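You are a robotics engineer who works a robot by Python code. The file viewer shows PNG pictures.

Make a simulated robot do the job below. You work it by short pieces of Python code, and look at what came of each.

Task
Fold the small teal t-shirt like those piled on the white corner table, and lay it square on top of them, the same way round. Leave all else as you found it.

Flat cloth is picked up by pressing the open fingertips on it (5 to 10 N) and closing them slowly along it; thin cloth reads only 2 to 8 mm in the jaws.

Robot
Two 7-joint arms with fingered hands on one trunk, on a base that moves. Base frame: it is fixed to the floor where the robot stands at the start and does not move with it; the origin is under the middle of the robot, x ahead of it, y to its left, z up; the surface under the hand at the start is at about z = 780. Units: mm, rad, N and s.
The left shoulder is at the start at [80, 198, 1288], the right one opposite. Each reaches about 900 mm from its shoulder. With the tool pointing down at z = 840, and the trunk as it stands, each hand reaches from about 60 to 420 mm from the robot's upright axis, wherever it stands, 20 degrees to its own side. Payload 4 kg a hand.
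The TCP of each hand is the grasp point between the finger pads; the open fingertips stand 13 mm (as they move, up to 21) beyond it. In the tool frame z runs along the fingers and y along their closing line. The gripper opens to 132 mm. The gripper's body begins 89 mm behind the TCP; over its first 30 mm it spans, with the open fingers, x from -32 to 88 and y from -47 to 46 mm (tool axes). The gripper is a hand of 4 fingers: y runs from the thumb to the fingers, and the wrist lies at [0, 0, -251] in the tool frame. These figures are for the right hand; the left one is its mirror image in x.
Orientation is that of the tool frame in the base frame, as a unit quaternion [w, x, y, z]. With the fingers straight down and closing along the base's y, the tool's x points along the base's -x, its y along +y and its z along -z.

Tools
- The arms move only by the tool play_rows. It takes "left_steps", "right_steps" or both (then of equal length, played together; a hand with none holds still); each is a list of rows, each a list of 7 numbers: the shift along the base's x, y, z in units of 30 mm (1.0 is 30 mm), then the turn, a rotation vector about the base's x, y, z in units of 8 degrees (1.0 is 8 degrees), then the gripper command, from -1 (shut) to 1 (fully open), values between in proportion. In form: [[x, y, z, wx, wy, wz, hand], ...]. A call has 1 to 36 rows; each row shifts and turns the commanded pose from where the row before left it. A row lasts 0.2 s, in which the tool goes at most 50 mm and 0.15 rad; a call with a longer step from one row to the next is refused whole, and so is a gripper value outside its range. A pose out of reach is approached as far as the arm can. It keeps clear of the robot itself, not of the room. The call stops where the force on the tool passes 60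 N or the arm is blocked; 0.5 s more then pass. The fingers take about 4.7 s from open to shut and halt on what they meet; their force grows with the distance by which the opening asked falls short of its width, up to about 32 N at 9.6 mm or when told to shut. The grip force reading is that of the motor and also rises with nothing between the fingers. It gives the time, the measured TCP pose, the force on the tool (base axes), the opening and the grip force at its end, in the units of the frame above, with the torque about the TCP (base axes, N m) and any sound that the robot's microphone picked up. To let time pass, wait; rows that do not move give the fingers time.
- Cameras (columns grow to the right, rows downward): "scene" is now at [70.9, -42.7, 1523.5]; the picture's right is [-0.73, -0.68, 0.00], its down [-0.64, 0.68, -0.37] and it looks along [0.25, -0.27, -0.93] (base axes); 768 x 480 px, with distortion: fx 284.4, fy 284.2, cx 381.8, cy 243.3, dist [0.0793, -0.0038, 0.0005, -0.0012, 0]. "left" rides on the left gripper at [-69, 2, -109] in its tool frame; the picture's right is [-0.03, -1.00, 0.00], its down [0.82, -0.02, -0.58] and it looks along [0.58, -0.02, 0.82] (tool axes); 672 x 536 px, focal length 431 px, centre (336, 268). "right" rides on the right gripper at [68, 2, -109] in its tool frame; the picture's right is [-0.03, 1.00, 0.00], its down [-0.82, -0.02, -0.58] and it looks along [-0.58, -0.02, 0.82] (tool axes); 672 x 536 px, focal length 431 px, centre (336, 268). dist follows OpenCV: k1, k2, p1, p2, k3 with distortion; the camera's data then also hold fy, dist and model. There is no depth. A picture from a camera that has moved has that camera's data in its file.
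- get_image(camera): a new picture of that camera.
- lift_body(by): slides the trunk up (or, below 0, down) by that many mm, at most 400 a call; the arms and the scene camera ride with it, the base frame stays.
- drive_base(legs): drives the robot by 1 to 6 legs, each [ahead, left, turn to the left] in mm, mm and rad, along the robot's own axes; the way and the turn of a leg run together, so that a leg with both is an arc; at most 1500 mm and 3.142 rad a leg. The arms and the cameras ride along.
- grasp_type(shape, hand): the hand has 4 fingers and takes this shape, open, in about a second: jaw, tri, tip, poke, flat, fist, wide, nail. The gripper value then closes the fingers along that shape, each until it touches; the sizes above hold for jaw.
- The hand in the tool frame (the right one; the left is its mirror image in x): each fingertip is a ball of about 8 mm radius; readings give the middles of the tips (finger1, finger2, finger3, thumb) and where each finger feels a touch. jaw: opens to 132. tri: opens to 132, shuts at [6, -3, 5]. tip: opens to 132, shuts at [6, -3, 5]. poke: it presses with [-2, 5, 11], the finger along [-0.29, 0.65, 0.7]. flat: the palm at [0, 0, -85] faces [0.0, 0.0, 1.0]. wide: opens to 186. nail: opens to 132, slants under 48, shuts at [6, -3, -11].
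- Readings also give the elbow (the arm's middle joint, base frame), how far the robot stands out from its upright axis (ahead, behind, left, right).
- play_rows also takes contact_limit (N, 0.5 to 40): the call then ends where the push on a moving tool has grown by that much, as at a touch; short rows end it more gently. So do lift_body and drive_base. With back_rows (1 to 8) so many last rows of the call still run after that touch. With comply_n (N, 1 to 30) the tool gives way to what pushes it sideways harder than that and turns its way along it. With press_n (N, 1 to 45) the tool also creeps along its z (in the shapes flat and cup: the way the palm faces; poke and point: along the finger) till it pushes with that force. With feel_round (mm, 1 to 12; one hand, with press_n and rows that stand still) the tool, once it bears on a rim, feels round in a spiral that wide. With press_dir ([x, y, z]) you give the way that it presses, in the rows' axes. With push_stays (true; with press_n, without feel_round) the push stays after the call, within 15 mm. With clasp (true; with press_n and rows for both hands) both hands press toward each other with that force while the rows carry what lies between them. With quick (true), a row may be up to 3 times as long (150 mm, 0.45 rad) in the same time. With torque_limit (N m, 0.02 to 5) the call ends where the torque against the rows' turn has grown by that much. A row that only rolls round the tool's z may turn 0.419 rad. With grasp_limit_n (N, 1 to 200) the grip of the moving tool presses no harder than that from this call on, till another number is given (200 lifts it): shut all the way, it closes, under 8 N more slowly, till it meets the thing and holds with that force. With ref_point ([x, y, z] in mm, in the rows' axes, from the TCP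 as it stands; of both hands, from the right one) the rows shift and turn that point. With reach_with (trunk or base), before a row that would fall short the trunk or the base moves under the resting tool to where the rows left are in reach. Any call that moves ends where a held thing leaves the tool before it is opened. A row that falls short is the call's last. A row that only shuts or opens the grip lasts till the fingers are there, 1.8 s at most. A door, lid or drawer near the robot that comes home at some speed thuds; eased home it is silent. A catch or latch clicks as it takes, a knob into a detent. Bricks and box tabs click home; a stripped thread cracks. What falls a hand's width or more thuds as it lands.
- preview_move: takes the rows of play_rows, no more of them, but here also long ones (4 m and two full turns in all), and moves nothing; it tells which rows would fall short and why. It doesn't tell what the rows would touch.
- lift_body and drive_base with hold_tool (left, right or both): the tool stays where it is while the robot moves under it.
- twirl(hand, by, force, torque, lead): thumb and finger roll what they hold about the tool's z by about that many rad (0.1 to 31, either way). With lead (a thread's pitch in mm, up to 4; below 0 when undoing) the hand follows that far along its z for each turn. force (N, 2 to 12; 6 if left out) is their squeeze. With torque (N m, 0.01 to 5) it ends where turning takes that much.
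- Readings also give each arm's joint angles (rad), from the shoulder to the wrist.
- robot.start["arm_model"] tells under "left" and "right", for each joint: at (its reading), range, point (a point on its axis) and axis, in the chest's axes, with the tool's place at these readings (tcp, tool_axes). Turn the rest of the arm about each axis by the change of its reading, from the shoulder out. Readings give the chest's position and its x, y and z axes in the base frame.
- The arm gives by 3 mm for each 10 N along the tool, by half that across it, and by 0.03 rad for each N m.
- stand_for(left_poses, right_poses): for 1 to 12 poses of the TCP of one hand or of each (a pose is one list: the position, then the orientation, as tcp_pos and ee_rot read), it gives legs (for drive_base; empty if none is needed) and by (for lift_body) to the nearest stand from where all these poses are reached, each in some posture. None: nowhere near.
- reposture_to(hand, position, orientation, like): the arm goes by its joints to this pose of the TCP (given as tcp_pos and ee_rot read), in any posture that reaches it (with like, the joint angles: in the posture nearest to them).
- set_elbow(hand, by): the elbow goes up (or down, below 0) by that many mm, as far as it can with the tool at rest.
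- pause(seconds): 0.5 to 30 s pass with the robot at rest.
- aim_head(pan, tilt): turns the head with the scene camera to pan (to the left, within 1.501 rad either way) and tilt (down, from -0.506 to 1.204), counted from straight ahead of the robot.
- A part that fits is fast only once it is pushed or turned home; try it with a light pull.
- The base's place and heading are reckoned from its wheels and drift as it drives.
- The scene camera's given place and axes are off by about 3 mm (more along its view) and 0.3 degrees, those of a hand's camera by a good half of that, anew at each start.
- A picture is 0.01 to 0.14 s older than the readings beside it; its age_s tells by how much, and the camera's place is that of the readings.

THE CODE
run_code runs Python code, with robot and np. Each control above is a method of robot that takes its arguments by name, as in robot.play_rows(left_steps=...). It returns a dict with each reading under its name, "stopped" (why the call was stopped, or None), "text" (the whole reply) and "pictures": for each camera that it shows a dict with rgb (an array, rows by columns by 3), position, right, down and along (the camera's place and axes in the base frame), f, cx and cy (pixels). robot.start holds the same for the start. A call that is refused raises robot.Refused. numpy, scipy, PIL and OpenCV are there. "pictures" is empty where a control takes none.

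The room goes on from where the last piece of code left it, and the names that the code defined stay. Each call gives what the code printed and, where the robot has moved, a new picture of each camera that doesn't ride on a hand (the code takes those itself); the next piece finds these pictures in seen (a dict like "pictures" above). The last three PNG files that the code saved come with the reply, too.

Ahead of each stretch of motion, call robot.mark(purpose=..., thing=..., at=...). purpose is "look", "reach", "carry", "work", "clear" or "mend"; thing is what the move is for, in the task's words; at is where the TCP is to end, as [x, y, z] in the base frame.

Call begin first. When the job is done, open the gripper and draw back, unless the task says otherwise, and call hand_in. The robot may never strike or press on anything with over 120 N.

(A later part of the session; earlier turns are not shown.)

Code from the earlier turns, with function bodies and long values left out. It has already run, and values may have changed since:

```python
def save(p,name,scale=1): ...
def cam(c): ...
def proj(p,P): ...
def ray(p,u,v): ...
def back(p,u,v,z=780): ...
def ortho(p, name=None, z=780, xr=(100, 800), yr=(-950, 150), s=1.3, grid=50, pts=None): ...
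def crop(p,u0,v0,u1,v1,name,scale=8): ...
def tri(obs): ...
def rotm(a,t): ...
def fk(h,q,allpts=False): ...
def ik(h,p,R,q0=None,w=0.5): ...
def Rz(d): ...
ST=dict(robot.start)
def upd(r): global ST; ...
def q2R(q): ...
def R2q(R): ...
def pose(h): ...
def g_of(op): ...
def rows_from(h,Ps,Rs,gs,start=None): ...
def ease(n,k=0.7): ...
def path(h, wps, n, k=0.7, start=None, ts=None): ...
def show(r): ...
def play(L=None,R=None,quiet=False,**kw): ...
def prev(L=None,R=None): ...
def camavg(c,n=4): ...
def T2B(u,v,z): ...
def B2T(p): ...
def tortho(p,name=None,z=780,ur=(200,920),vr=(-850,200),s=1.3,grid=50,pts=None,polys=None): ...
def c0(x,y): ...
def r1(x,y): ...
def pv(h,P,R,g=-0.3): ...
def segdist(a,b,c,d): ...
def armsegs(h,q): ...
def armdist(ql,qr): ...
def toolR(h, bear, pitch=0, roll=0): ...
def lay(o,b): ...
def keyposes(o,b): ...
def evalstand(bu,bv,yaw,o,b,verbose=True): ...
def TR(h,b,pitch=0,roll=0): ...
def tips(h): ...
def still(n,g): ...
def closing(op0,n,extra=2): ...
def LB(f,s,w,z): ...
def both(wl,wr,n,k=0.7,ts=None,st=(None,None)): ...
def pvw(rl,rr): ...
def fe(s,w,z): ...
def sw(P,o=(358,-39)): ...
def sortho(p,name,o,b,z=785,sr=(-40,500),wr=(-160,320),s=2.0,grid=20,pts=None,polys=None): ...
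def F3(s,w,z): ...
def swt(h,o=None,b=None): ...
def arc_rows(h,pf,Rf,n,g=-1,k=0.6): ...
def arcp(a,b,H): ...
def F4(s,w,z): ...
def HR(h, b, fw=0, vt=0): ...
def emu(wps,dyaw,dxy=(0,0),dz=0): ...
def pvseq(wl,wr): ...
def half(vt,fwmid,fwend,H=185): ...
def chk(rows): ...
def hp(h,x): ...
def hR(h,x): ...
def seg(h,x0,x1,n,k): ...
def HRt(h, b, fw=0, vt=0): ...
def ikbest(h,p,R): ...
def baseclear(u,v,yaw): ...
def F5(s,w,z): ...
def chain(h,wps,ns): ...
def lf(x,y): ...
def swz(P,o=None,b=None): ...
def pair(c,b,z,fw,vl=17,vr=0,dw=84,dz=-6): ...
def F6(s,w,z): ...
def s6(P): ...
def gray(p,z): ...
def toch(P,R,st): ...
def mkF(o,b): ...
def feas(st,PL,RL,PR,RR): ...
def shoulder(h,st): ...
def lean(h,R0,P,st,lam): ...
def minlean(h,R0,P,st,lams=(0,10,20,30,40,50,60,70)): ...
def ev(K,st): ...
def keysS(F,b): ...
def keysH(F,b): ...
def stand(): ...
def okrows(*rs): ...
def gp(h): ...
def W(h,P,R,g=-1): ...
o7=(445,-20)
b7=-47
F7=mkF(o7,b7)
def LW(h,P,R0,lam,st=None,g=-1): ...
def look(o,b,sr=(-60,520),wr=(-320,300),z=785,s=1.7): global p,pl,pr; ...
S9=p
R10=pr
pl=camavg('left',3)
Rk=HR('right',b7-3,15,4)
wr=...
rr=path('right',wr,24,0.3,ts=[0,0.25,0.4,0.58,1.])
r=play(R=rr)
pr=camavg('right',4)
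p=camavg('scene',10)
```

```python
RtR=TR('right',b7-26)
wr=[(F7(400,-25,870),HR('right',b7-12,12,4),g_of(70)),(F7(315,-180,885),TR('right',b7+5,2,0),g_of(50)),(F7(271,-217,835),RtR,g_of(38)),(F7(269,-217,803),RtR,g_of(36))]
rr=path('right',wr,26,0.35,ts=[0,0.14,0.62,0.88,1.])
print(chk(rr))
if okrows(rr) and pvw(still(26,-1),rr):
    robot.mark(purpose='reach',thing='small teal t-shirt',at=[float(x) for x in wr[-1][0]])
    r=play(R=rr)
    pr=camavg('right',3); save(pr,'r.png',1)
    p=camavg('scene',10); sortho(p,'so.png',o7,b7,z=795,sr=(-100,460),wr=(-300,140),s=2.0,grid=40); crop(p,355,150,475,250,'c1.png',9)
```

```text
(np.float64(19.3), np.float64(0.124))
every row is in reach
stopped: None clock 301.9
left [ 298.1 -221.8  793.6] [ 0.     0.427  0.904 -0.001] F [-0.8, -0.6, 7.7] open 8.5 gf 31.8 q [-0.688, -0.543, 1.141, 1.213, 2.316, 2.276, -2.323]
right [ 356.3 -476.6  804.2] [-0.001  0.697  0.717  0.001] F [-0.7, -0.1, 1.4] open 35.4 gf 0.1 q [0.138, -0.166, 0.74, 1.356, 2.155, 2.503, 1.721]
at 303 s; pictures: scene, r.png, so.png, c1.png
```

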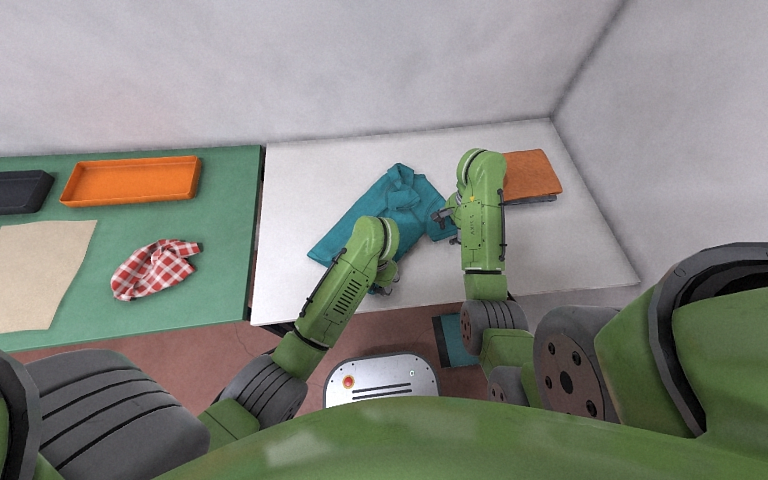

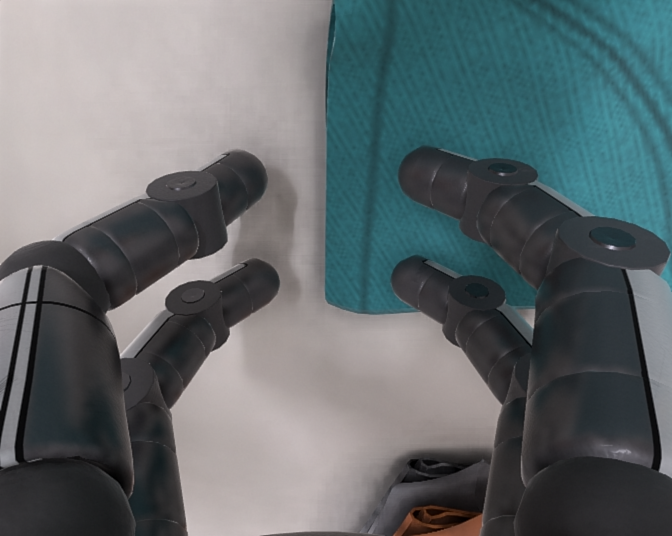

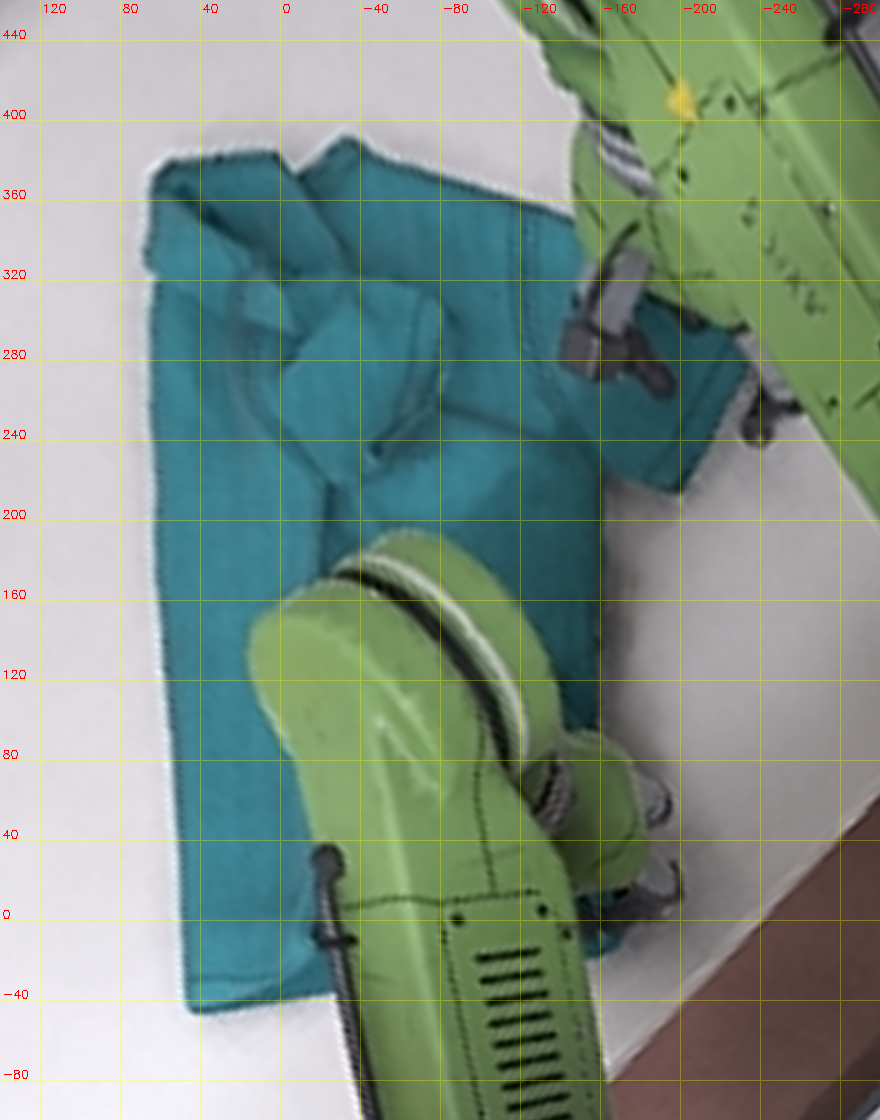

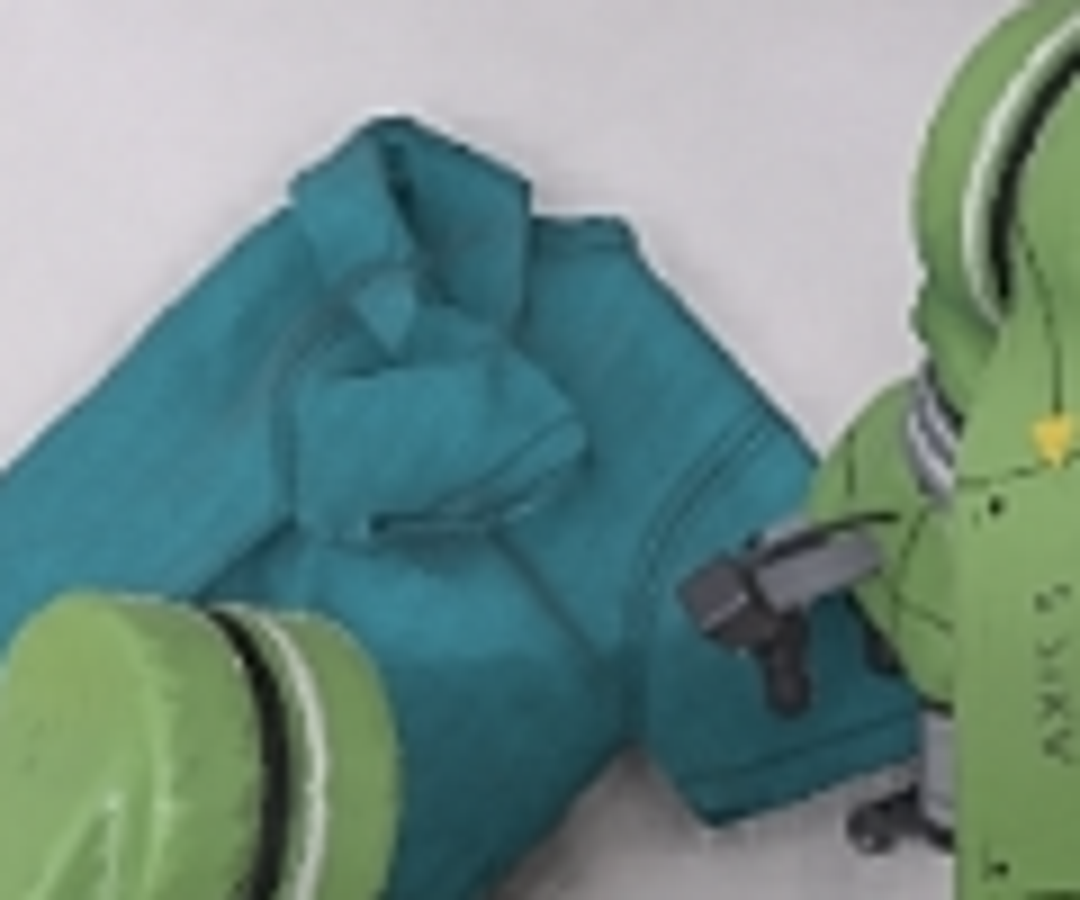

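```python
r=play(R=still(7,g_of(36)),press_n=8)
if not r['stopped']: r=play(R=closing(36,7),press_n=8)
print(swt('right',o7,b7),ST['right_opening'])
if not r['stopped'] and ST['right_opening']>3:
    wl=[(F7(-12,-152,806),TR('left',b7-174),-1)]
    wr=[(F7(270,-243,808),TR('right',b7-29),-1)]
    rl,rr=both(wl,wr,7,0.7)
    if okrows(rl,rr) and pvw(rl,rr):
        robot.mark(purpose='work',thing='small teal t-shirt',at=[float(x) for x in wr[-1][0]])
        r=play(rl,rr)
look(o7,b7,sr=(-100,460),wr=(-300,140),z=792,s=2.0)
```

```text
stopped: None clock 307.3
left [ 298.1 -221.8  793.7] [ 0.     0.426  0.905 -0.001] F [-0.7, -1.3, 7.9] open 8.2 gf 32.2 q [-0.688, -0.539, 1.141, 1.21, 2.318, 2.278, -2.323]
right [ 357.4 -476.9  795.5] [0.002 0.697 0.717 0.001] F [0.1, 1.7, 6.2] open 36.0 gf 0.0 q [0.138, -0.154, 0.698, 1.367, 2.192, 2.454, 1.758]
stopped: None clock 310.1
left [ 298.  -221.8  793.8] [ 0.     0.426  0.905 -0.001] F [-0.6, -1.4, 7.9] open 8.2 gf 32.0 q [-0.688, -0.539, 1.143, 1.208, 2.316, 2.279, -2.325]
right [ 357.3 -476.6  792.2] [0.001 0.697 0.717 0.001] F [0.9, -0.3, 7.6] open 10.5 gf 32.0 q [0.138, -0.147, 0.688, 1.365, 2.199, 2.445, 1.768]
[[ 256.2 -205.4  791.3]
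 [ 289.8 -218.7  790. ]
 [ 282.6 -232.2  790.1]
 [ 249.3 -215.8  789.3]] 10.5
every row is in reach
stopped: None clock 311.9
left [ 283.5 -196.3  803.4] [-0.001  0.47   0.883  0.002] F [-0.2, -1.0, 1.0] open 8.2 gf 32.2 q [-0.682, -0.684, 1.216, 1.293, 2.292, 2.309, -2.449]
right [ 333.2 -488.8  805.2] [-0.002  0.715  0.699  0.   ] F [-0.7, -0.4, -1.8] open 10.2 gf 31.7 q [0.192, -0.227, 0.768, 1.401, 2.135, 2.532, 1.698]
at 313 s; pictures: scene, hands.png, so.png
```

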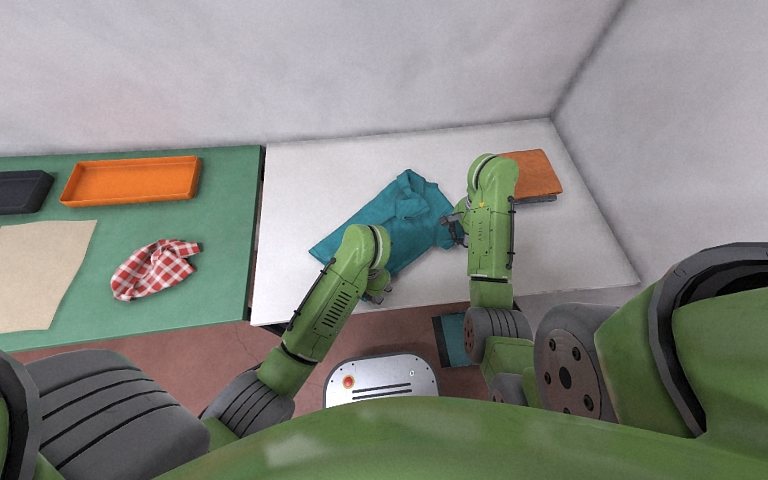

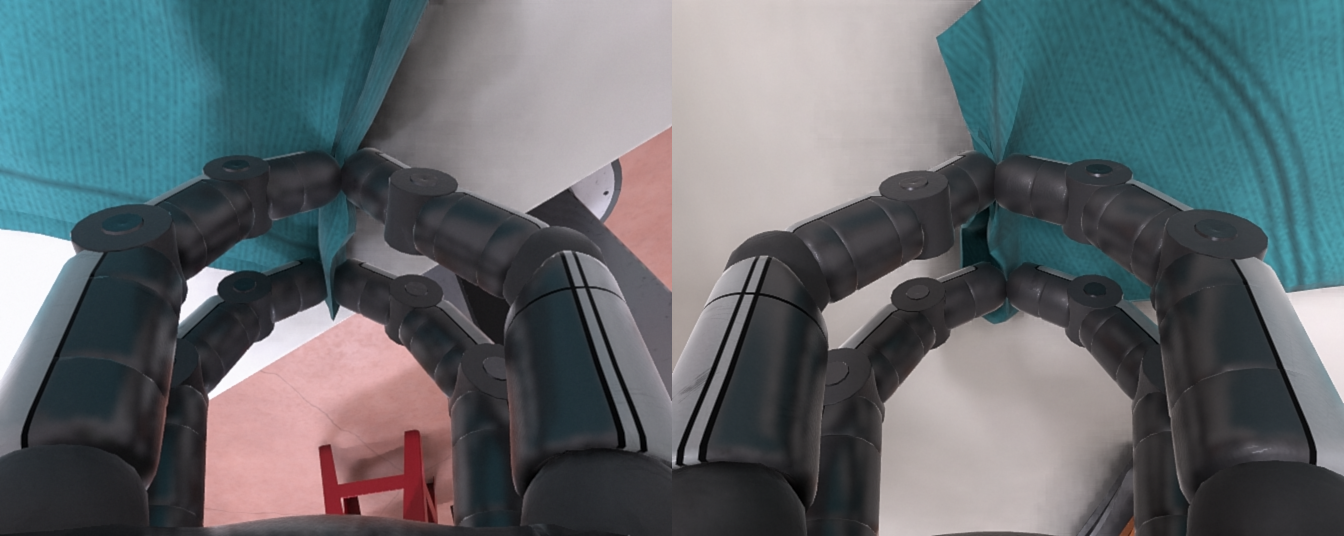

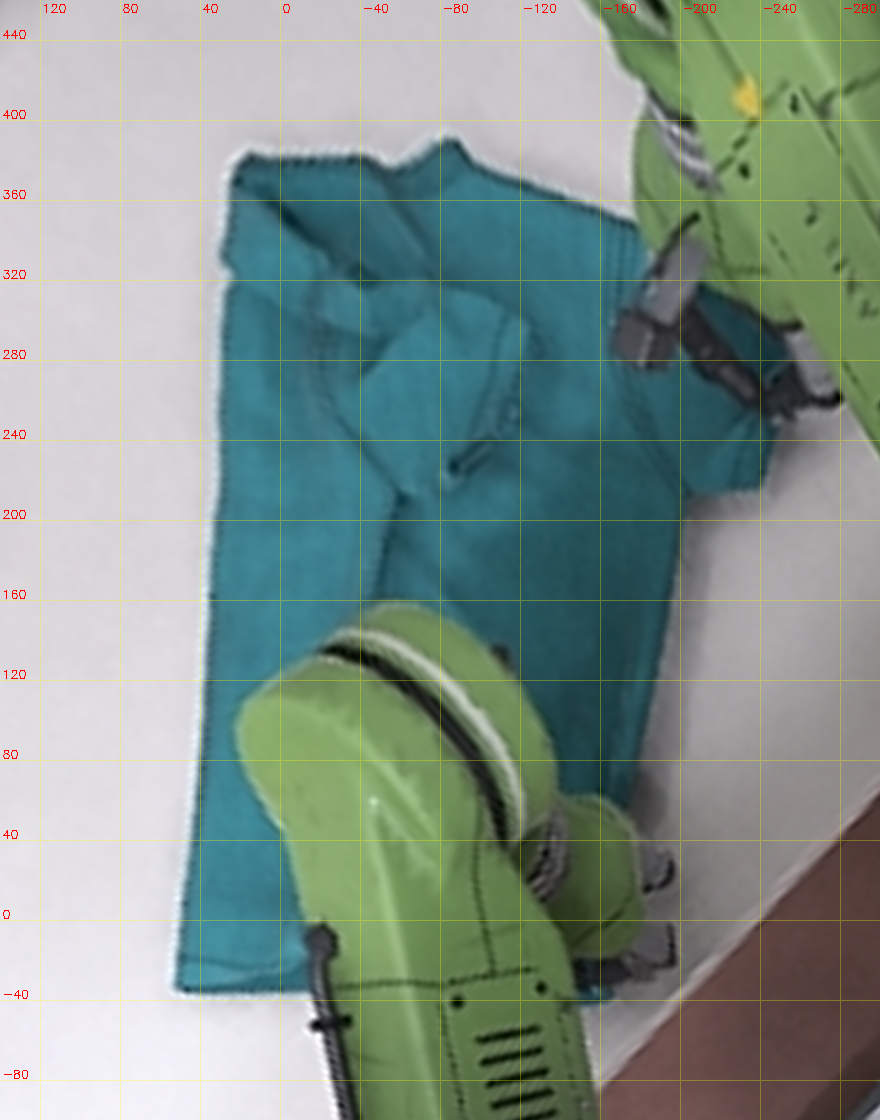

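```python
S10=camavg('scene',14)
RtR=TR('right',b7-27)
wr=[(F7(270,-250,806),pose('right')[1],g_of(44)),(F7(270,-235,850),RtR,g_of(50)),(F7(280,-112,872),RtR,g_of(60))]
rr=path('right',wr,14,0.35,ts=[0,0.25,0.45,1.])
if okrows(rr) and pvw(still(14,-1),rr):
    robot.mark(purpose='mend',thing='small teal t-shirt',at=[float(x) for x in wr[-1][0]])
    r=play(R=rr)
    pr=camavg('right',5); save(pr,'r.png',2); R11=pr
    crop(S10,365,160,465,245,'c1.png',11)
```

```text
every row is in reach
stopped: None clock 317.8
left [ 283.8 -196.1  802.9] [-0.001  0.47   0.883  0.002] F [-1.2, -1.4, 1.3] open 7.5 gf 32.5 q [-0.684, -0.684, 1.216, 1.295, 2.29, 2.309, -2.447]
right [ 455.9 -436.6  871.4] [-0.001  0.703  0.711 -0.001] F [0.0, 0.4, 0.5] open 59.2 gf 0.2 q [-0.023, 0.166, 0.733, 1.11, 2.004, 2.688, 1.751]
at 318 s; pictures: scene, r.png, c1.png
```

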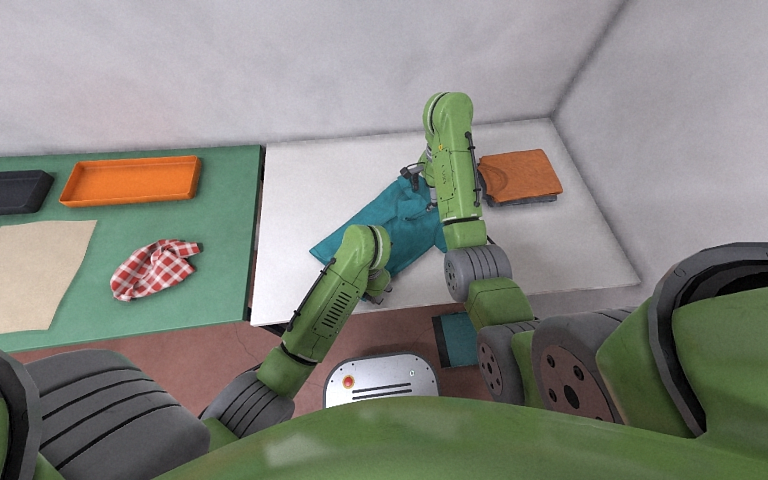

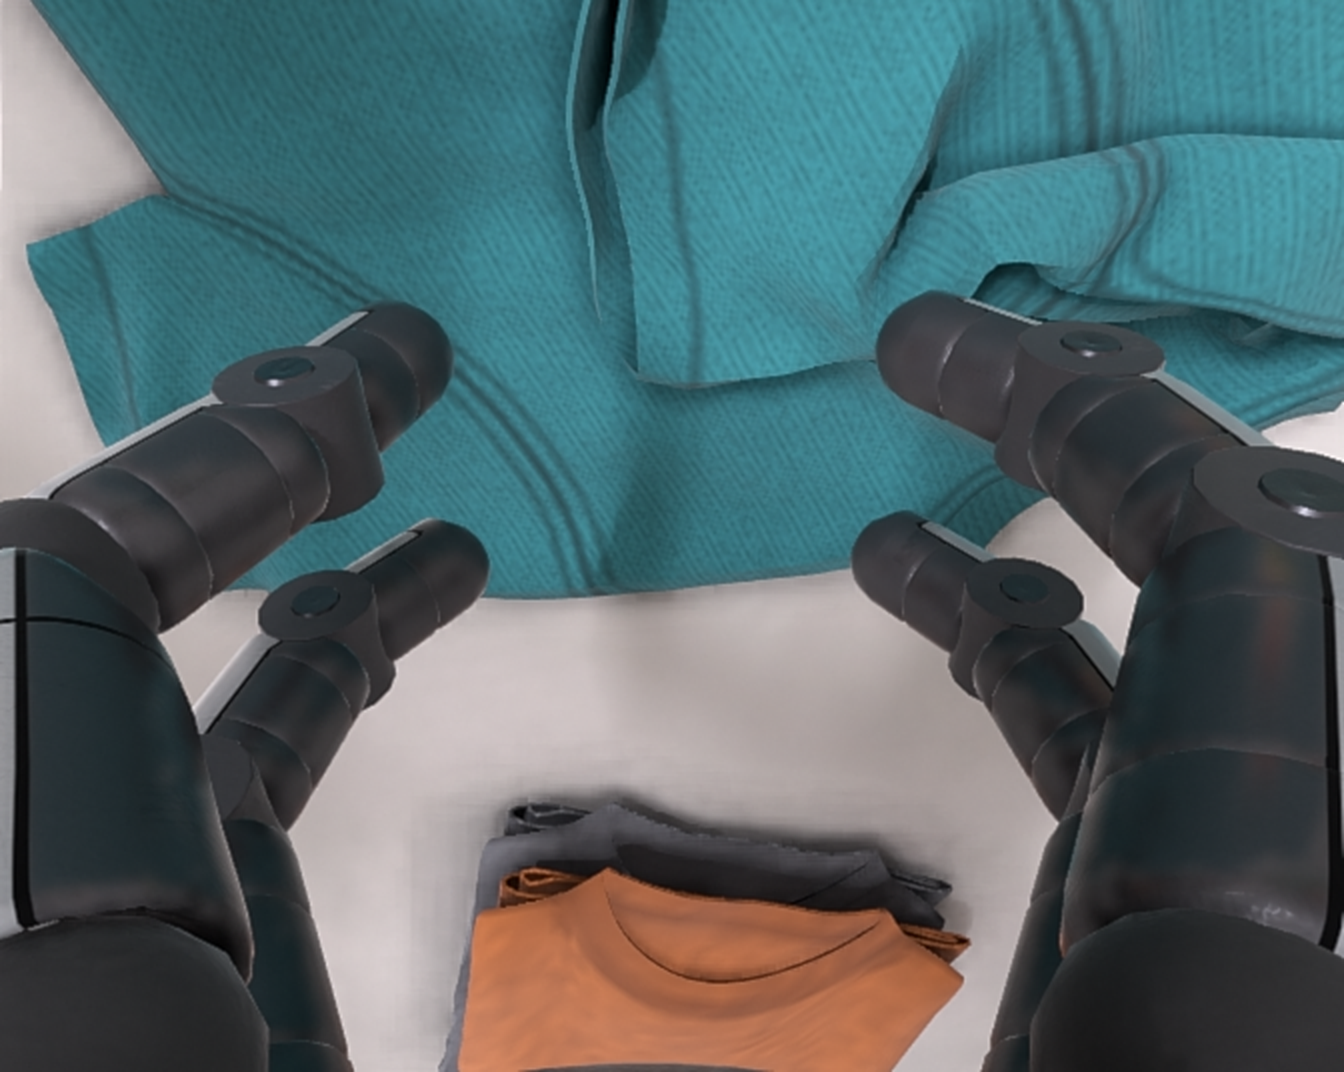

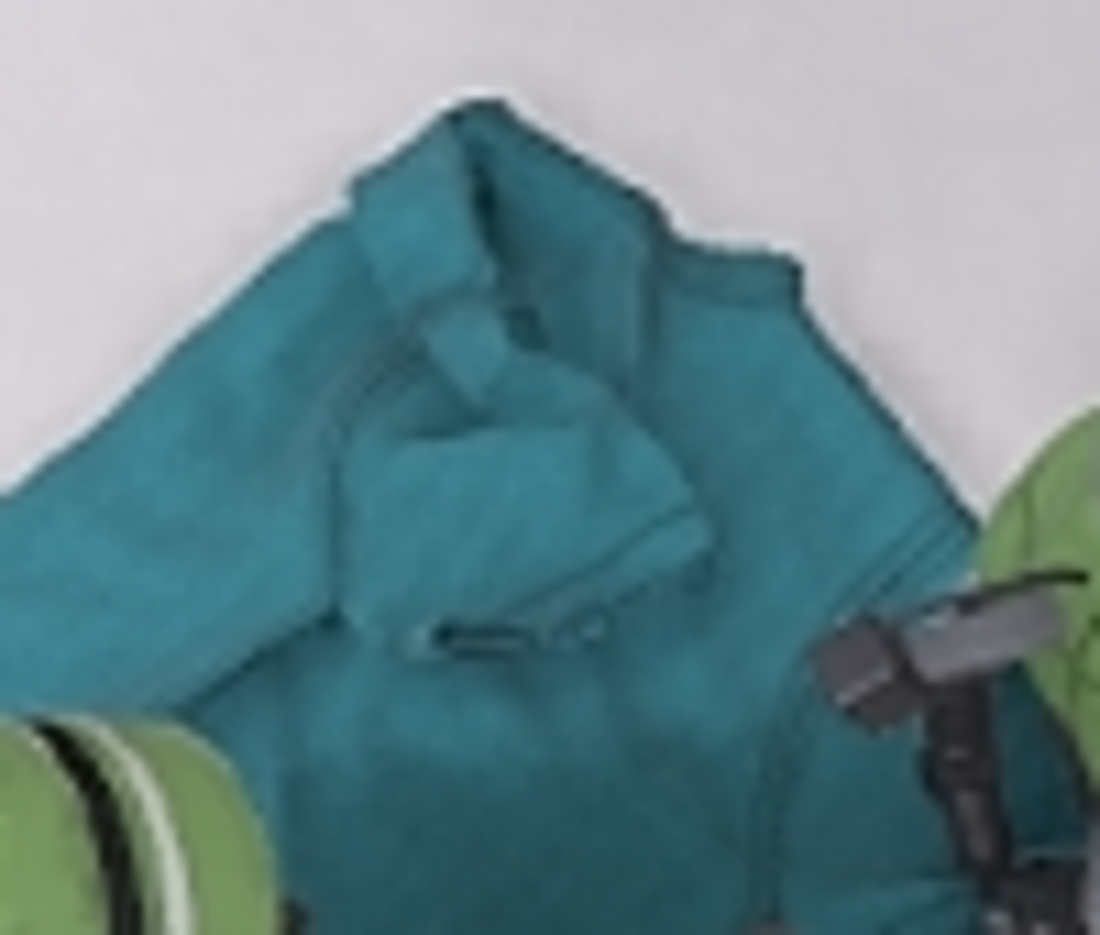

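```python
X,e=tri([(S10,429.3,209.3),(R11,318.3,187.5)]); print(swz(X,o7,b7),e)
X,e=tri([(S10,365+778/11-.5,160+925/11-.5),(R11,82,96)]); print('armpit',swz(X,o7,b7),e)
for z in (795,805,815):
    print(z,[swz(back(R11,*px,z),o7,b7)[:2] for px in [(318,187),(313,120),(302,65),(285,65),(298,150)]])
crop(R11,230,0,450,230,'c2.png',5)
```

```text
[ 293. -126.  795.] [array([-0.3,  0.2]), array([0.1, 1.9])]
armpit [ 213. -202.  783.] [array([-1.6,  0.6]), array([ 0.4, 11.5])]
795 [array([ 292., -126.]), array([ 264., -112.]), array([ 243., -105.]), array([ 240., -111.]), array([ 272., -125.])]
805 [array([ 288., -123.]), array([ 262., -110.]), array([ 242., -104.]), array([ 239., -109.]), array([ 269., -122.])]
815 [array([ 284., -121.]), array([ 259., -109.]), array([ 241., -102.]), array([ 238., -108.]), array([ 267., -120.])]
at 318 s; pictures: c2.png
```

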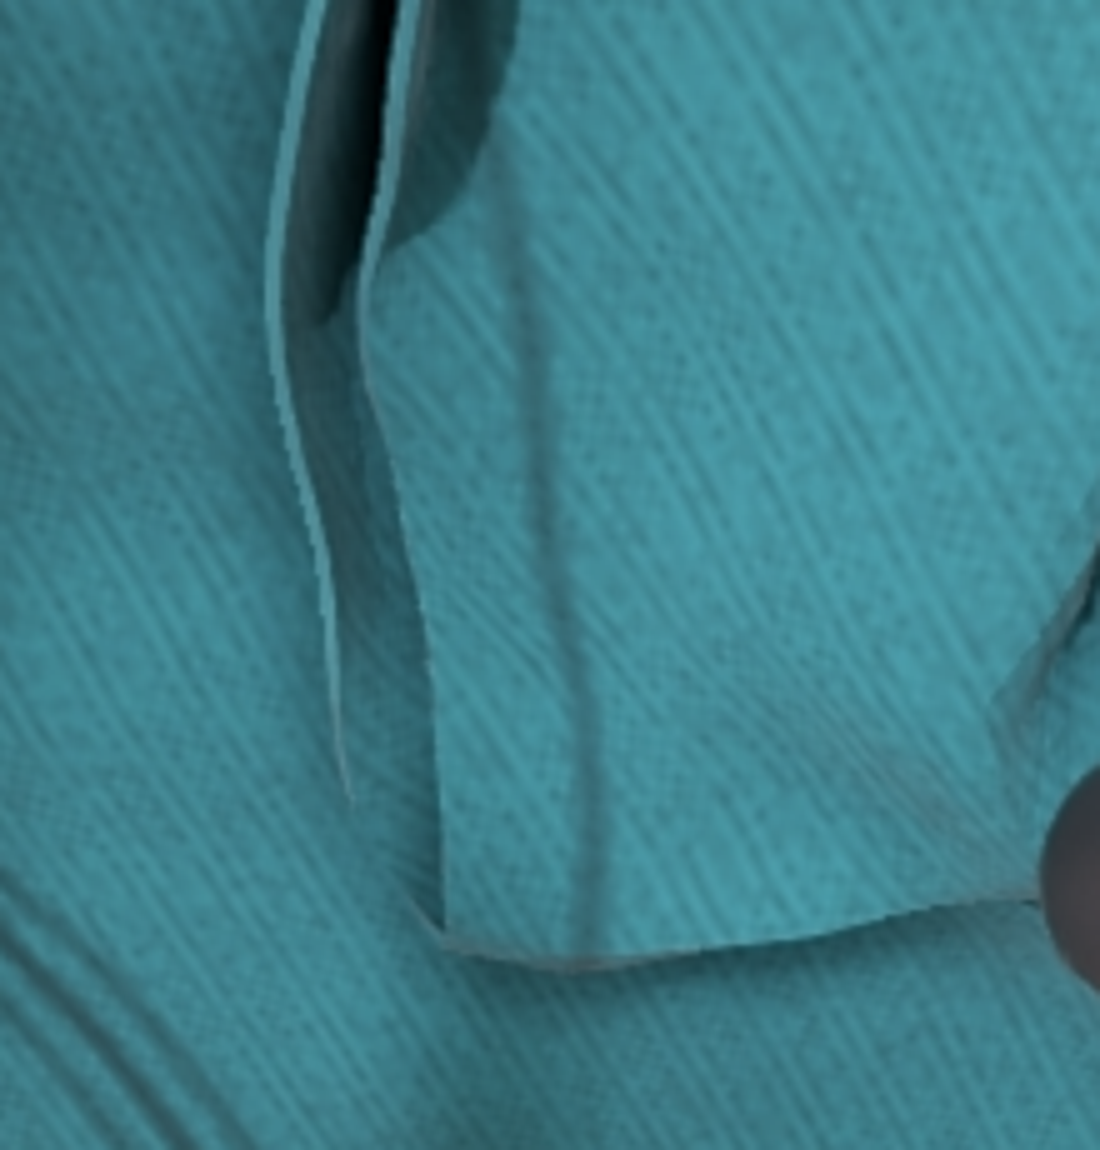

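```python
RtR=TR('right',b7-23)
wr=[(F7(264,-111,835),RtR,g_of(32)),(F7(263,-111,806),RtR,g_of(30))]
rr=path('right',wr,9,0.6)
robot.mark(purpose='mend',thing='small teal t-shirt',at=[float(x) for x in wr[-1][0]])
r=play(R=rr)
pr=camavg('right',4); save(pr,'r.png',2); print(swt('right',o7,b7))
```

```text
stopped: None clock 319.8
left [ 283.6 -196.2  803. ] [-0.001  0.47   0.883  0.002] F [-1.0, -1.4, 1.5] open 7.5 gf 31.8 q [-0.684, -0.684, 1.216, 1.295, 2.29, 2.309, -2.447]
right [ 447.5 -420.6  806.3] [0.    0.678 0.735 0.   ] F [0.0, 0.0, 2.2] open 29.6 gf 0.1 q [-0.052, 0.166, 0.508, 1.223, 2.208, 2.431, 1.913]
[[ 254.7  -83.   801.5]
 [ 288.1  -97.1  800.1]
 [ 269.7 -139.9  800.9]
 [ 235.6 -124.4  800.4]]
at 320 s; pictures: scene, r.png
```

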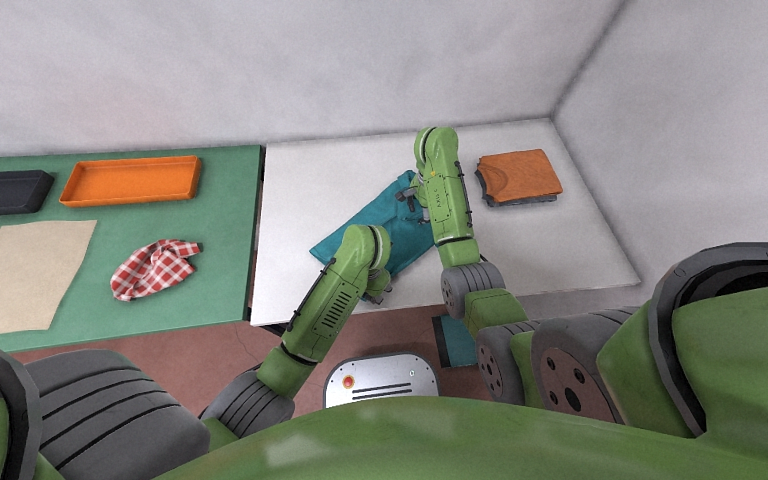

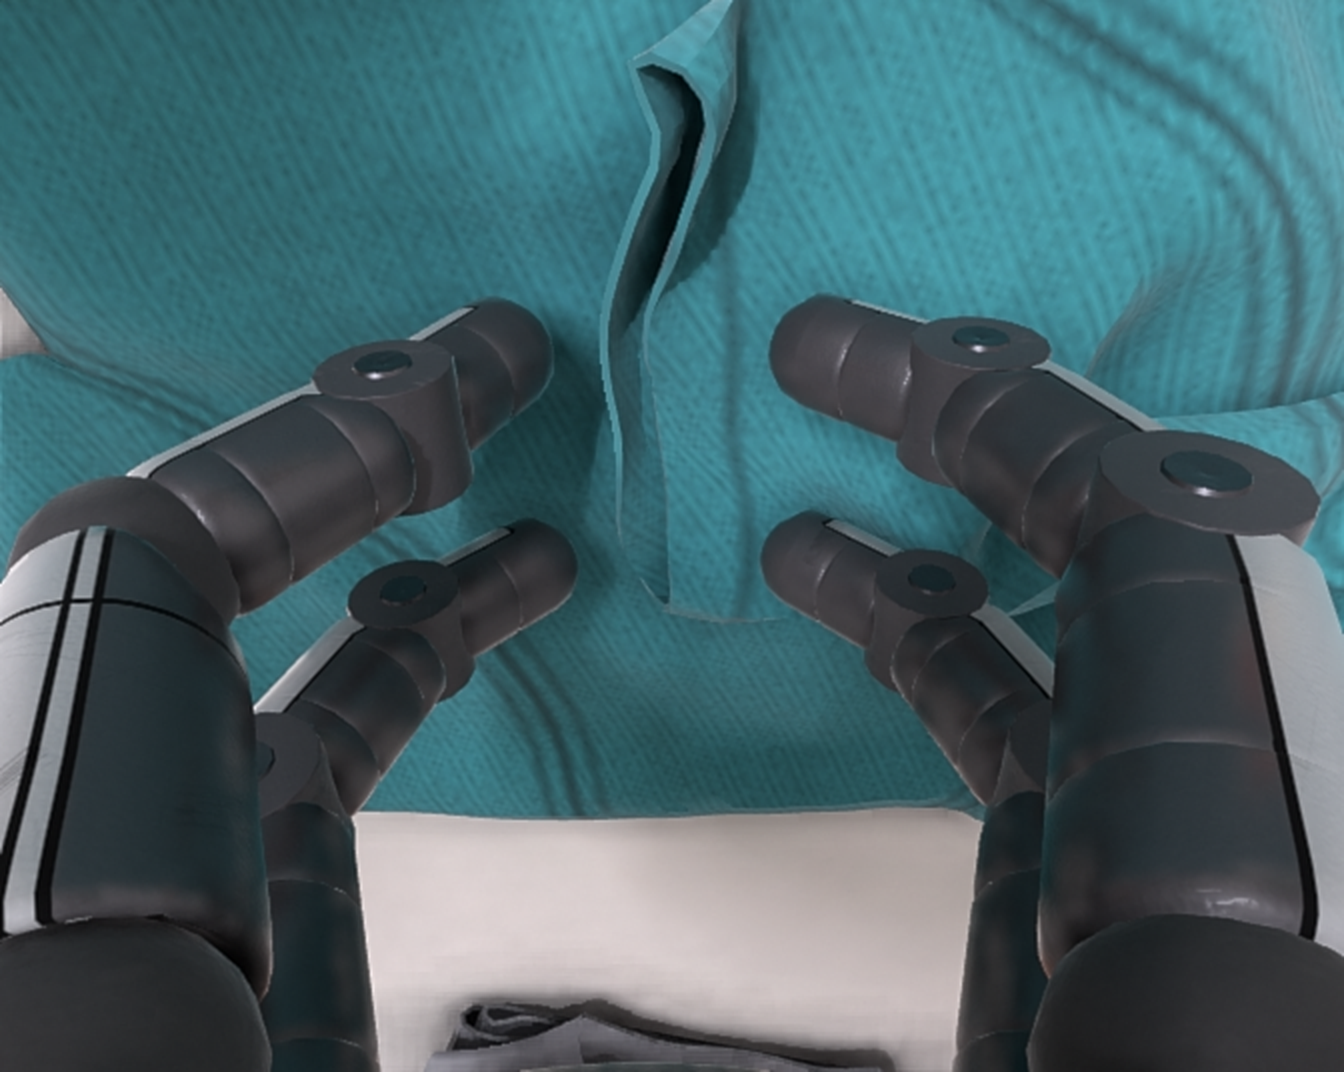

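```python
r=play(R=closing(30,6))
print(swt('right',o7,b7),ST['right_opening'])
if not r['stopped']:
    rr=path('right',[(F7(263,-95,838),TR('right',b7-20),-1)],5,0.5)
    r=play(R=rr)
pr=camavg('right',4); save(pr,'r.png',2)
```

```text
stopped: None clock 322.2
left [ 283.6 -196.1  803. ] [-0.001  0.47   0.883  0.002] F [-0.8, -1.4, 1.6] open 7.5 gf 32.4 q [-0.684, -0.684, 1.216, 1.295, 2.29, 2.309, -2.447]
right [ 447.6 -420.7  806.6] [ 0.001  0.678  0.735 -0.001] F [-0.4, 0.1, 2.0] open 9.5 gf 32.3 q [-0.052, 0.166, 0.508, 1.223, 2.206, 2.431, 1.913]
[[ 247.1 -100.6  806.8]
 [ 281.1 -114.   805.6]
 [ 277.7 -122.5  806.1]
 [ 244.1 -109.5  804.2]] 9.5
stopped: stopped in row 3 (right hand): the held thing left the tool; the commanded pose is now the measured one clock 323.1
left [ 283.7 -196.1  803. ] [-0.001  0.47   0.883  0.002] F [-0.9, -1.4, 1.6] open 7.5 gf 32.1 q [-0.684, -0.684, 1.216, 1.295, 2.29, 2.309, -2.447]
right [ 454.5 -417.4  822.3] [0.    0.666 0.746 0.   ] F [-0.6, -1.1, -1.2] open 0.3 gf 1.1 q [-0.063, 0.182, 0.546, 1.197, 2.166, 2.487, 1.85]
at 323 s; pictures: scene, r.png
```

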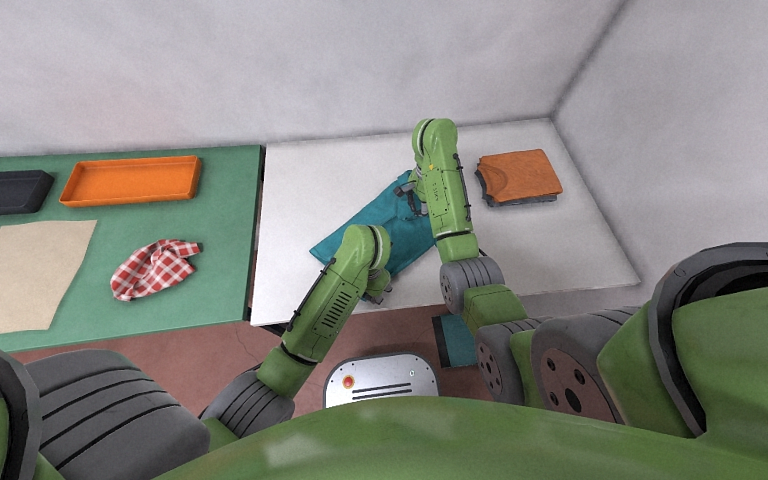

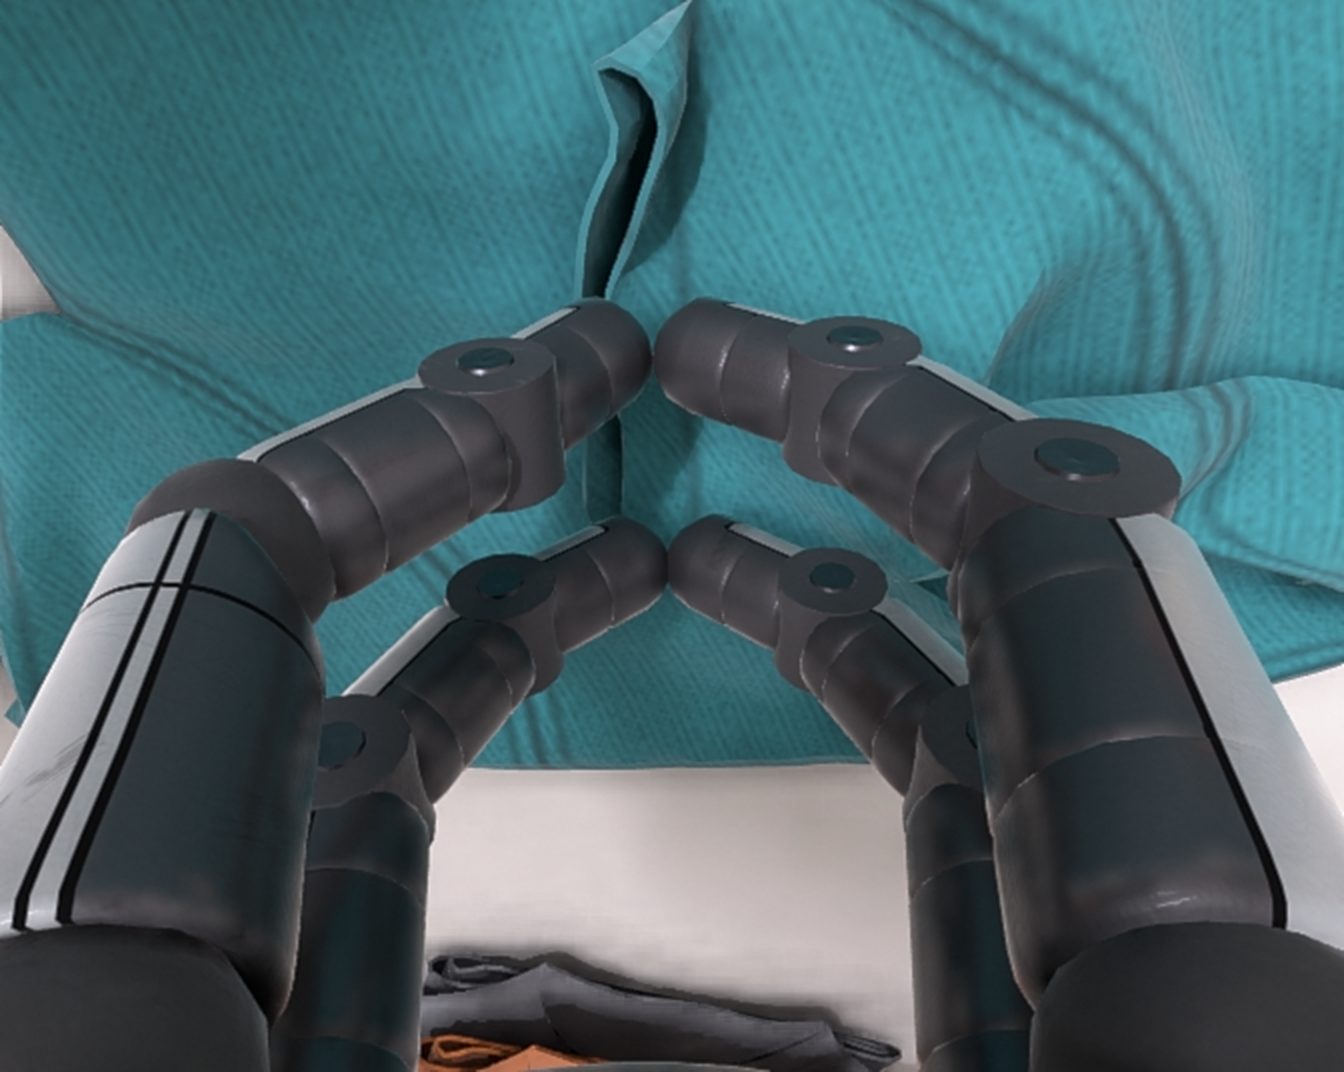

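```python
RtR=TR('right',b7-22)
rr=path('right',[(F7(253,-107,822),RtR,g_of(30)),(F7(250,-107,800.5),RtR,g_of(30))],11,0.4,ts=[0,0.55,1.])
robot.mark(purpose='mend',thing='small teal t-shirt',at=[float(x) for x in F7(250,-107,800)])
r=play(R=rr); print(swt('right',o7,b7))
pr=camavg('right',3); save(pr,'r1.png',1)
if not r['stopped']:
    cl=closing(30,6)
    for i in range(6): cl[i][2]=-0.6/30
    r=play(R=cl); print(swt('right',o7,b7))
    pr=camavg('right',4); save(pr,'r.png',2)
```

```text
stopped: None clock 325.7
left [ 283.6 -196.1  803. ] [-0.001  0.47   0.883  0.002] F [-0.9, -1.5, 1.6] open 7.5 gf 31.5 q [-0.684, -0.684, 1.216, 1.295, 2.29, 2.309, -2.447]
right [ 446.2 -407.7  800.8] [0.    0.669 0.743 0.   ] F [-0.6, 0.2, 1.0] open 29.2 gf 0.0 q [-0.08, 0.157, 0.494, 1.239, 2.218, 2.419, 1.927]
[[ 241.8  -78.6  795.7]
 [ 275.6  -91.2  795.1]
 [ 258.2 -134.7  795.6]
 [ 225.2 -120.7  795.8]]
stopped: None clock 328.1
left [ 283.7 -196.1  803. ] [-0.001  0.47   0.883  0.002] F [-1.0, -1.1, 1.7] open 7.5 gf 31.8 q [-0.684, -0.684, 1.216, 1.293, 2.29, 2.309, -2.449]
right [ 445.6 -407.7  797.4] [0.    0.669 0.743 0.   ] F [-0.2, -0.4, 2.2] open 10.5 gf 32.0 q [-0.079, 0.157, 0.483, 1.241, 2.227, 2.405, 1.937]
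[[ 235.2  -95.8  796.2]
 [ 268.8 -109.3  796.5]
 [ 264.9 -118.3  796.3]
 [ 230.3 -108.   794.4]]
at 328 s; pictures: scene, r1.png, r.png
```

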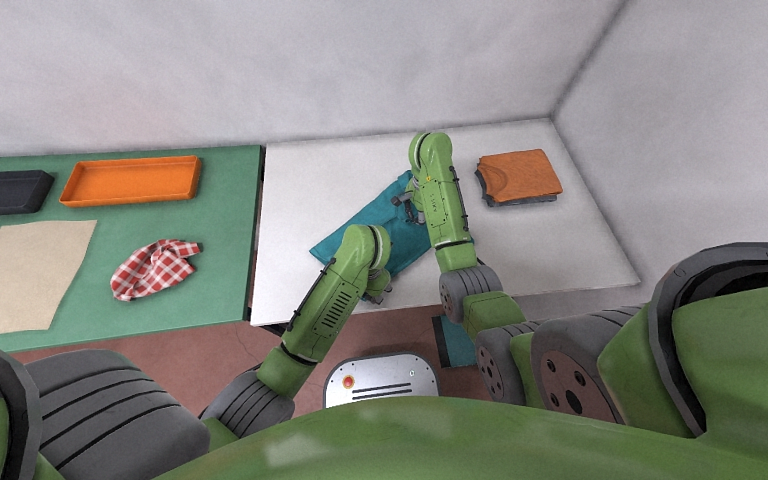

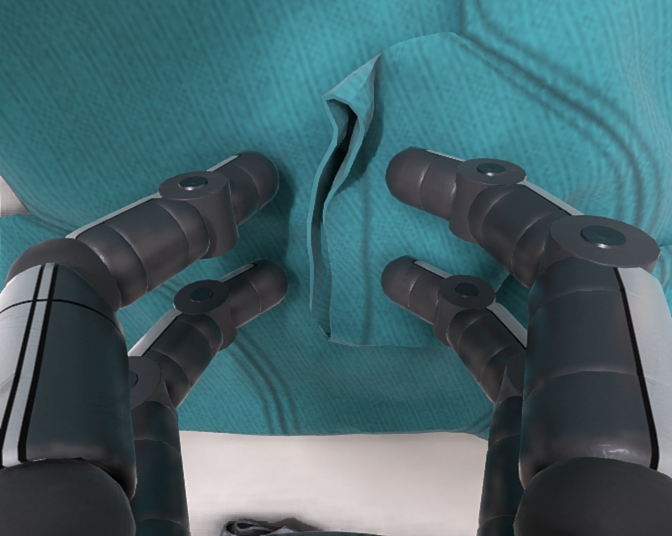

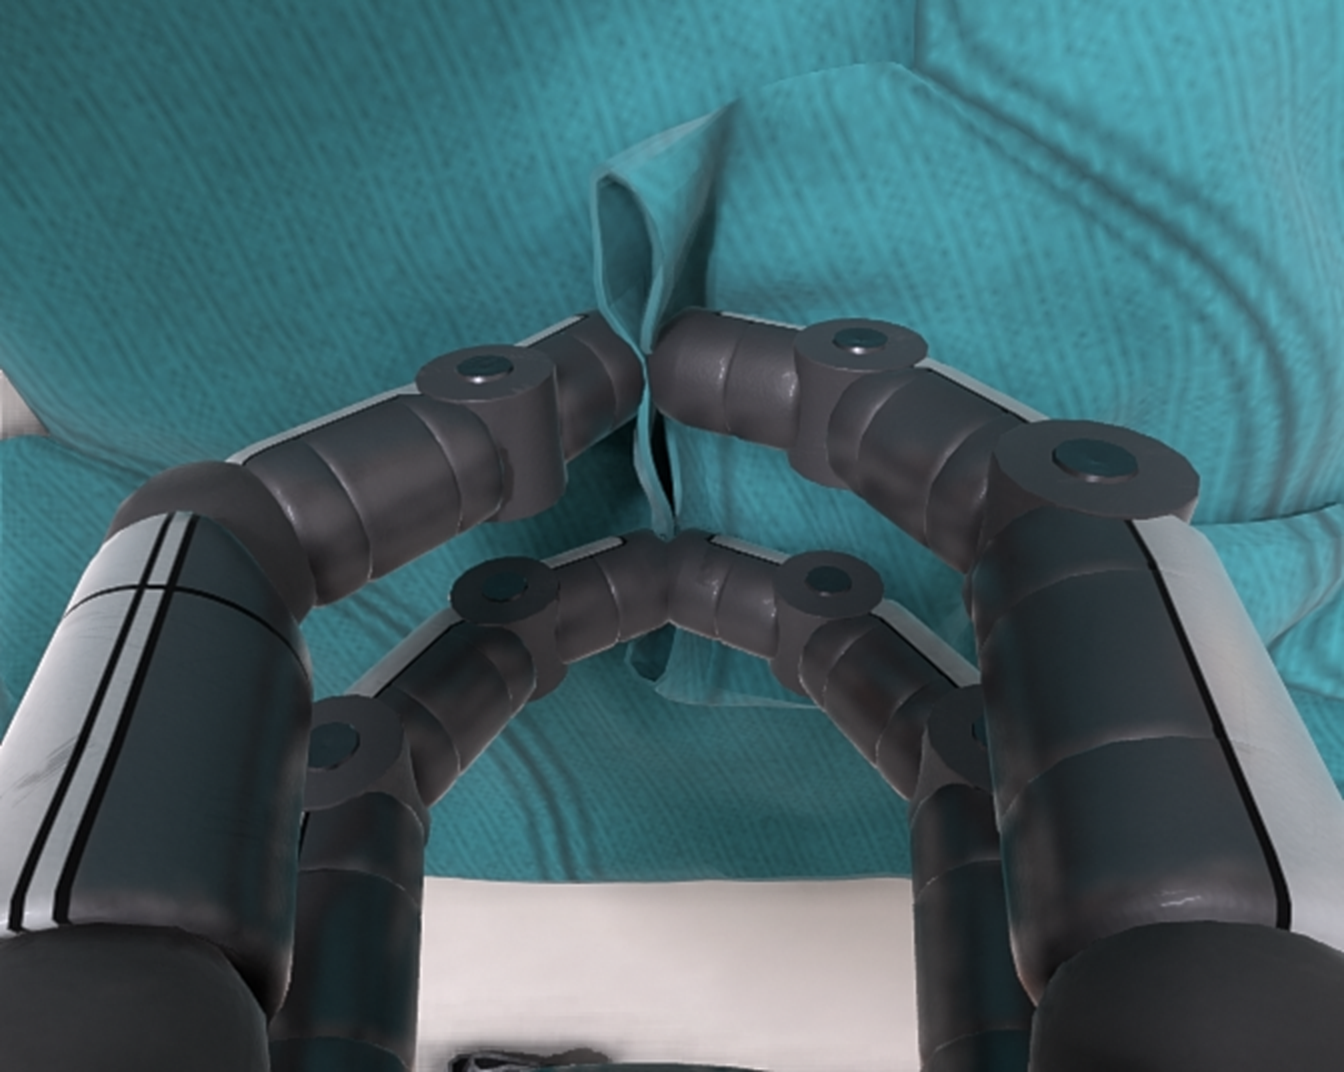

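```python
stH=stand()
def LT(h,P,R0,lam,g=-1): return (np.array(P),lean(h,R0,P,stH,lam),g)
wr=[LT('right',F7(247,-72,858),TR('right',b7-18,6),0),LT('right',F7(243,0,912),TR('right',b7-10,14),3),LT('right',F7(240,82,908),TR('right',b7-2,18),8)]
rr=path('right',wr,17,0.6)
print(chk(rr))
if okrows(rr) and pvw(still(17,-1),rr):
    robot.mark(purpose='mend',thing='small teal t-shirt',at=[float(x) for x in wr[-1][0]])
    r=play(R=rr)
    pr=camavg('right',4); save(pr,'r.png',2)
    p=camavg('scene',10); sortho(p,'so.png',o7,b7,z=792,sr=(-100,460),wr=(-280,200),s=1.9,grid=40)
```

```text
(np.float64(20.9), np.float64(0.045))
every row is in reach
stopped: stopped in row 15 (left hand): the arm was blocked (arm near the other arm); the commanded pose is now the measured one clock 335.3
left [ 283.4 -195.9  803.2] [-0.001  0.47   0.883  0.002] F [-0.2, -0.7, 2.1] open 7.5 gf 32.0 q [-0.684, -0.686, 1.216, 1.295, 2.29, 2.309, -2.447]
right [ 574.4 -330.6  911.1] [ 0.159  0.561  0.811 -0.054] F [1.0, -0.5, -0.7] open 9.2 gf 32.3 q [-0.377, 0.503, 0.452, 1.045, 2.012, 2.285, 1.96]
at 336 s; pictures: scene, r.png, so.png
```

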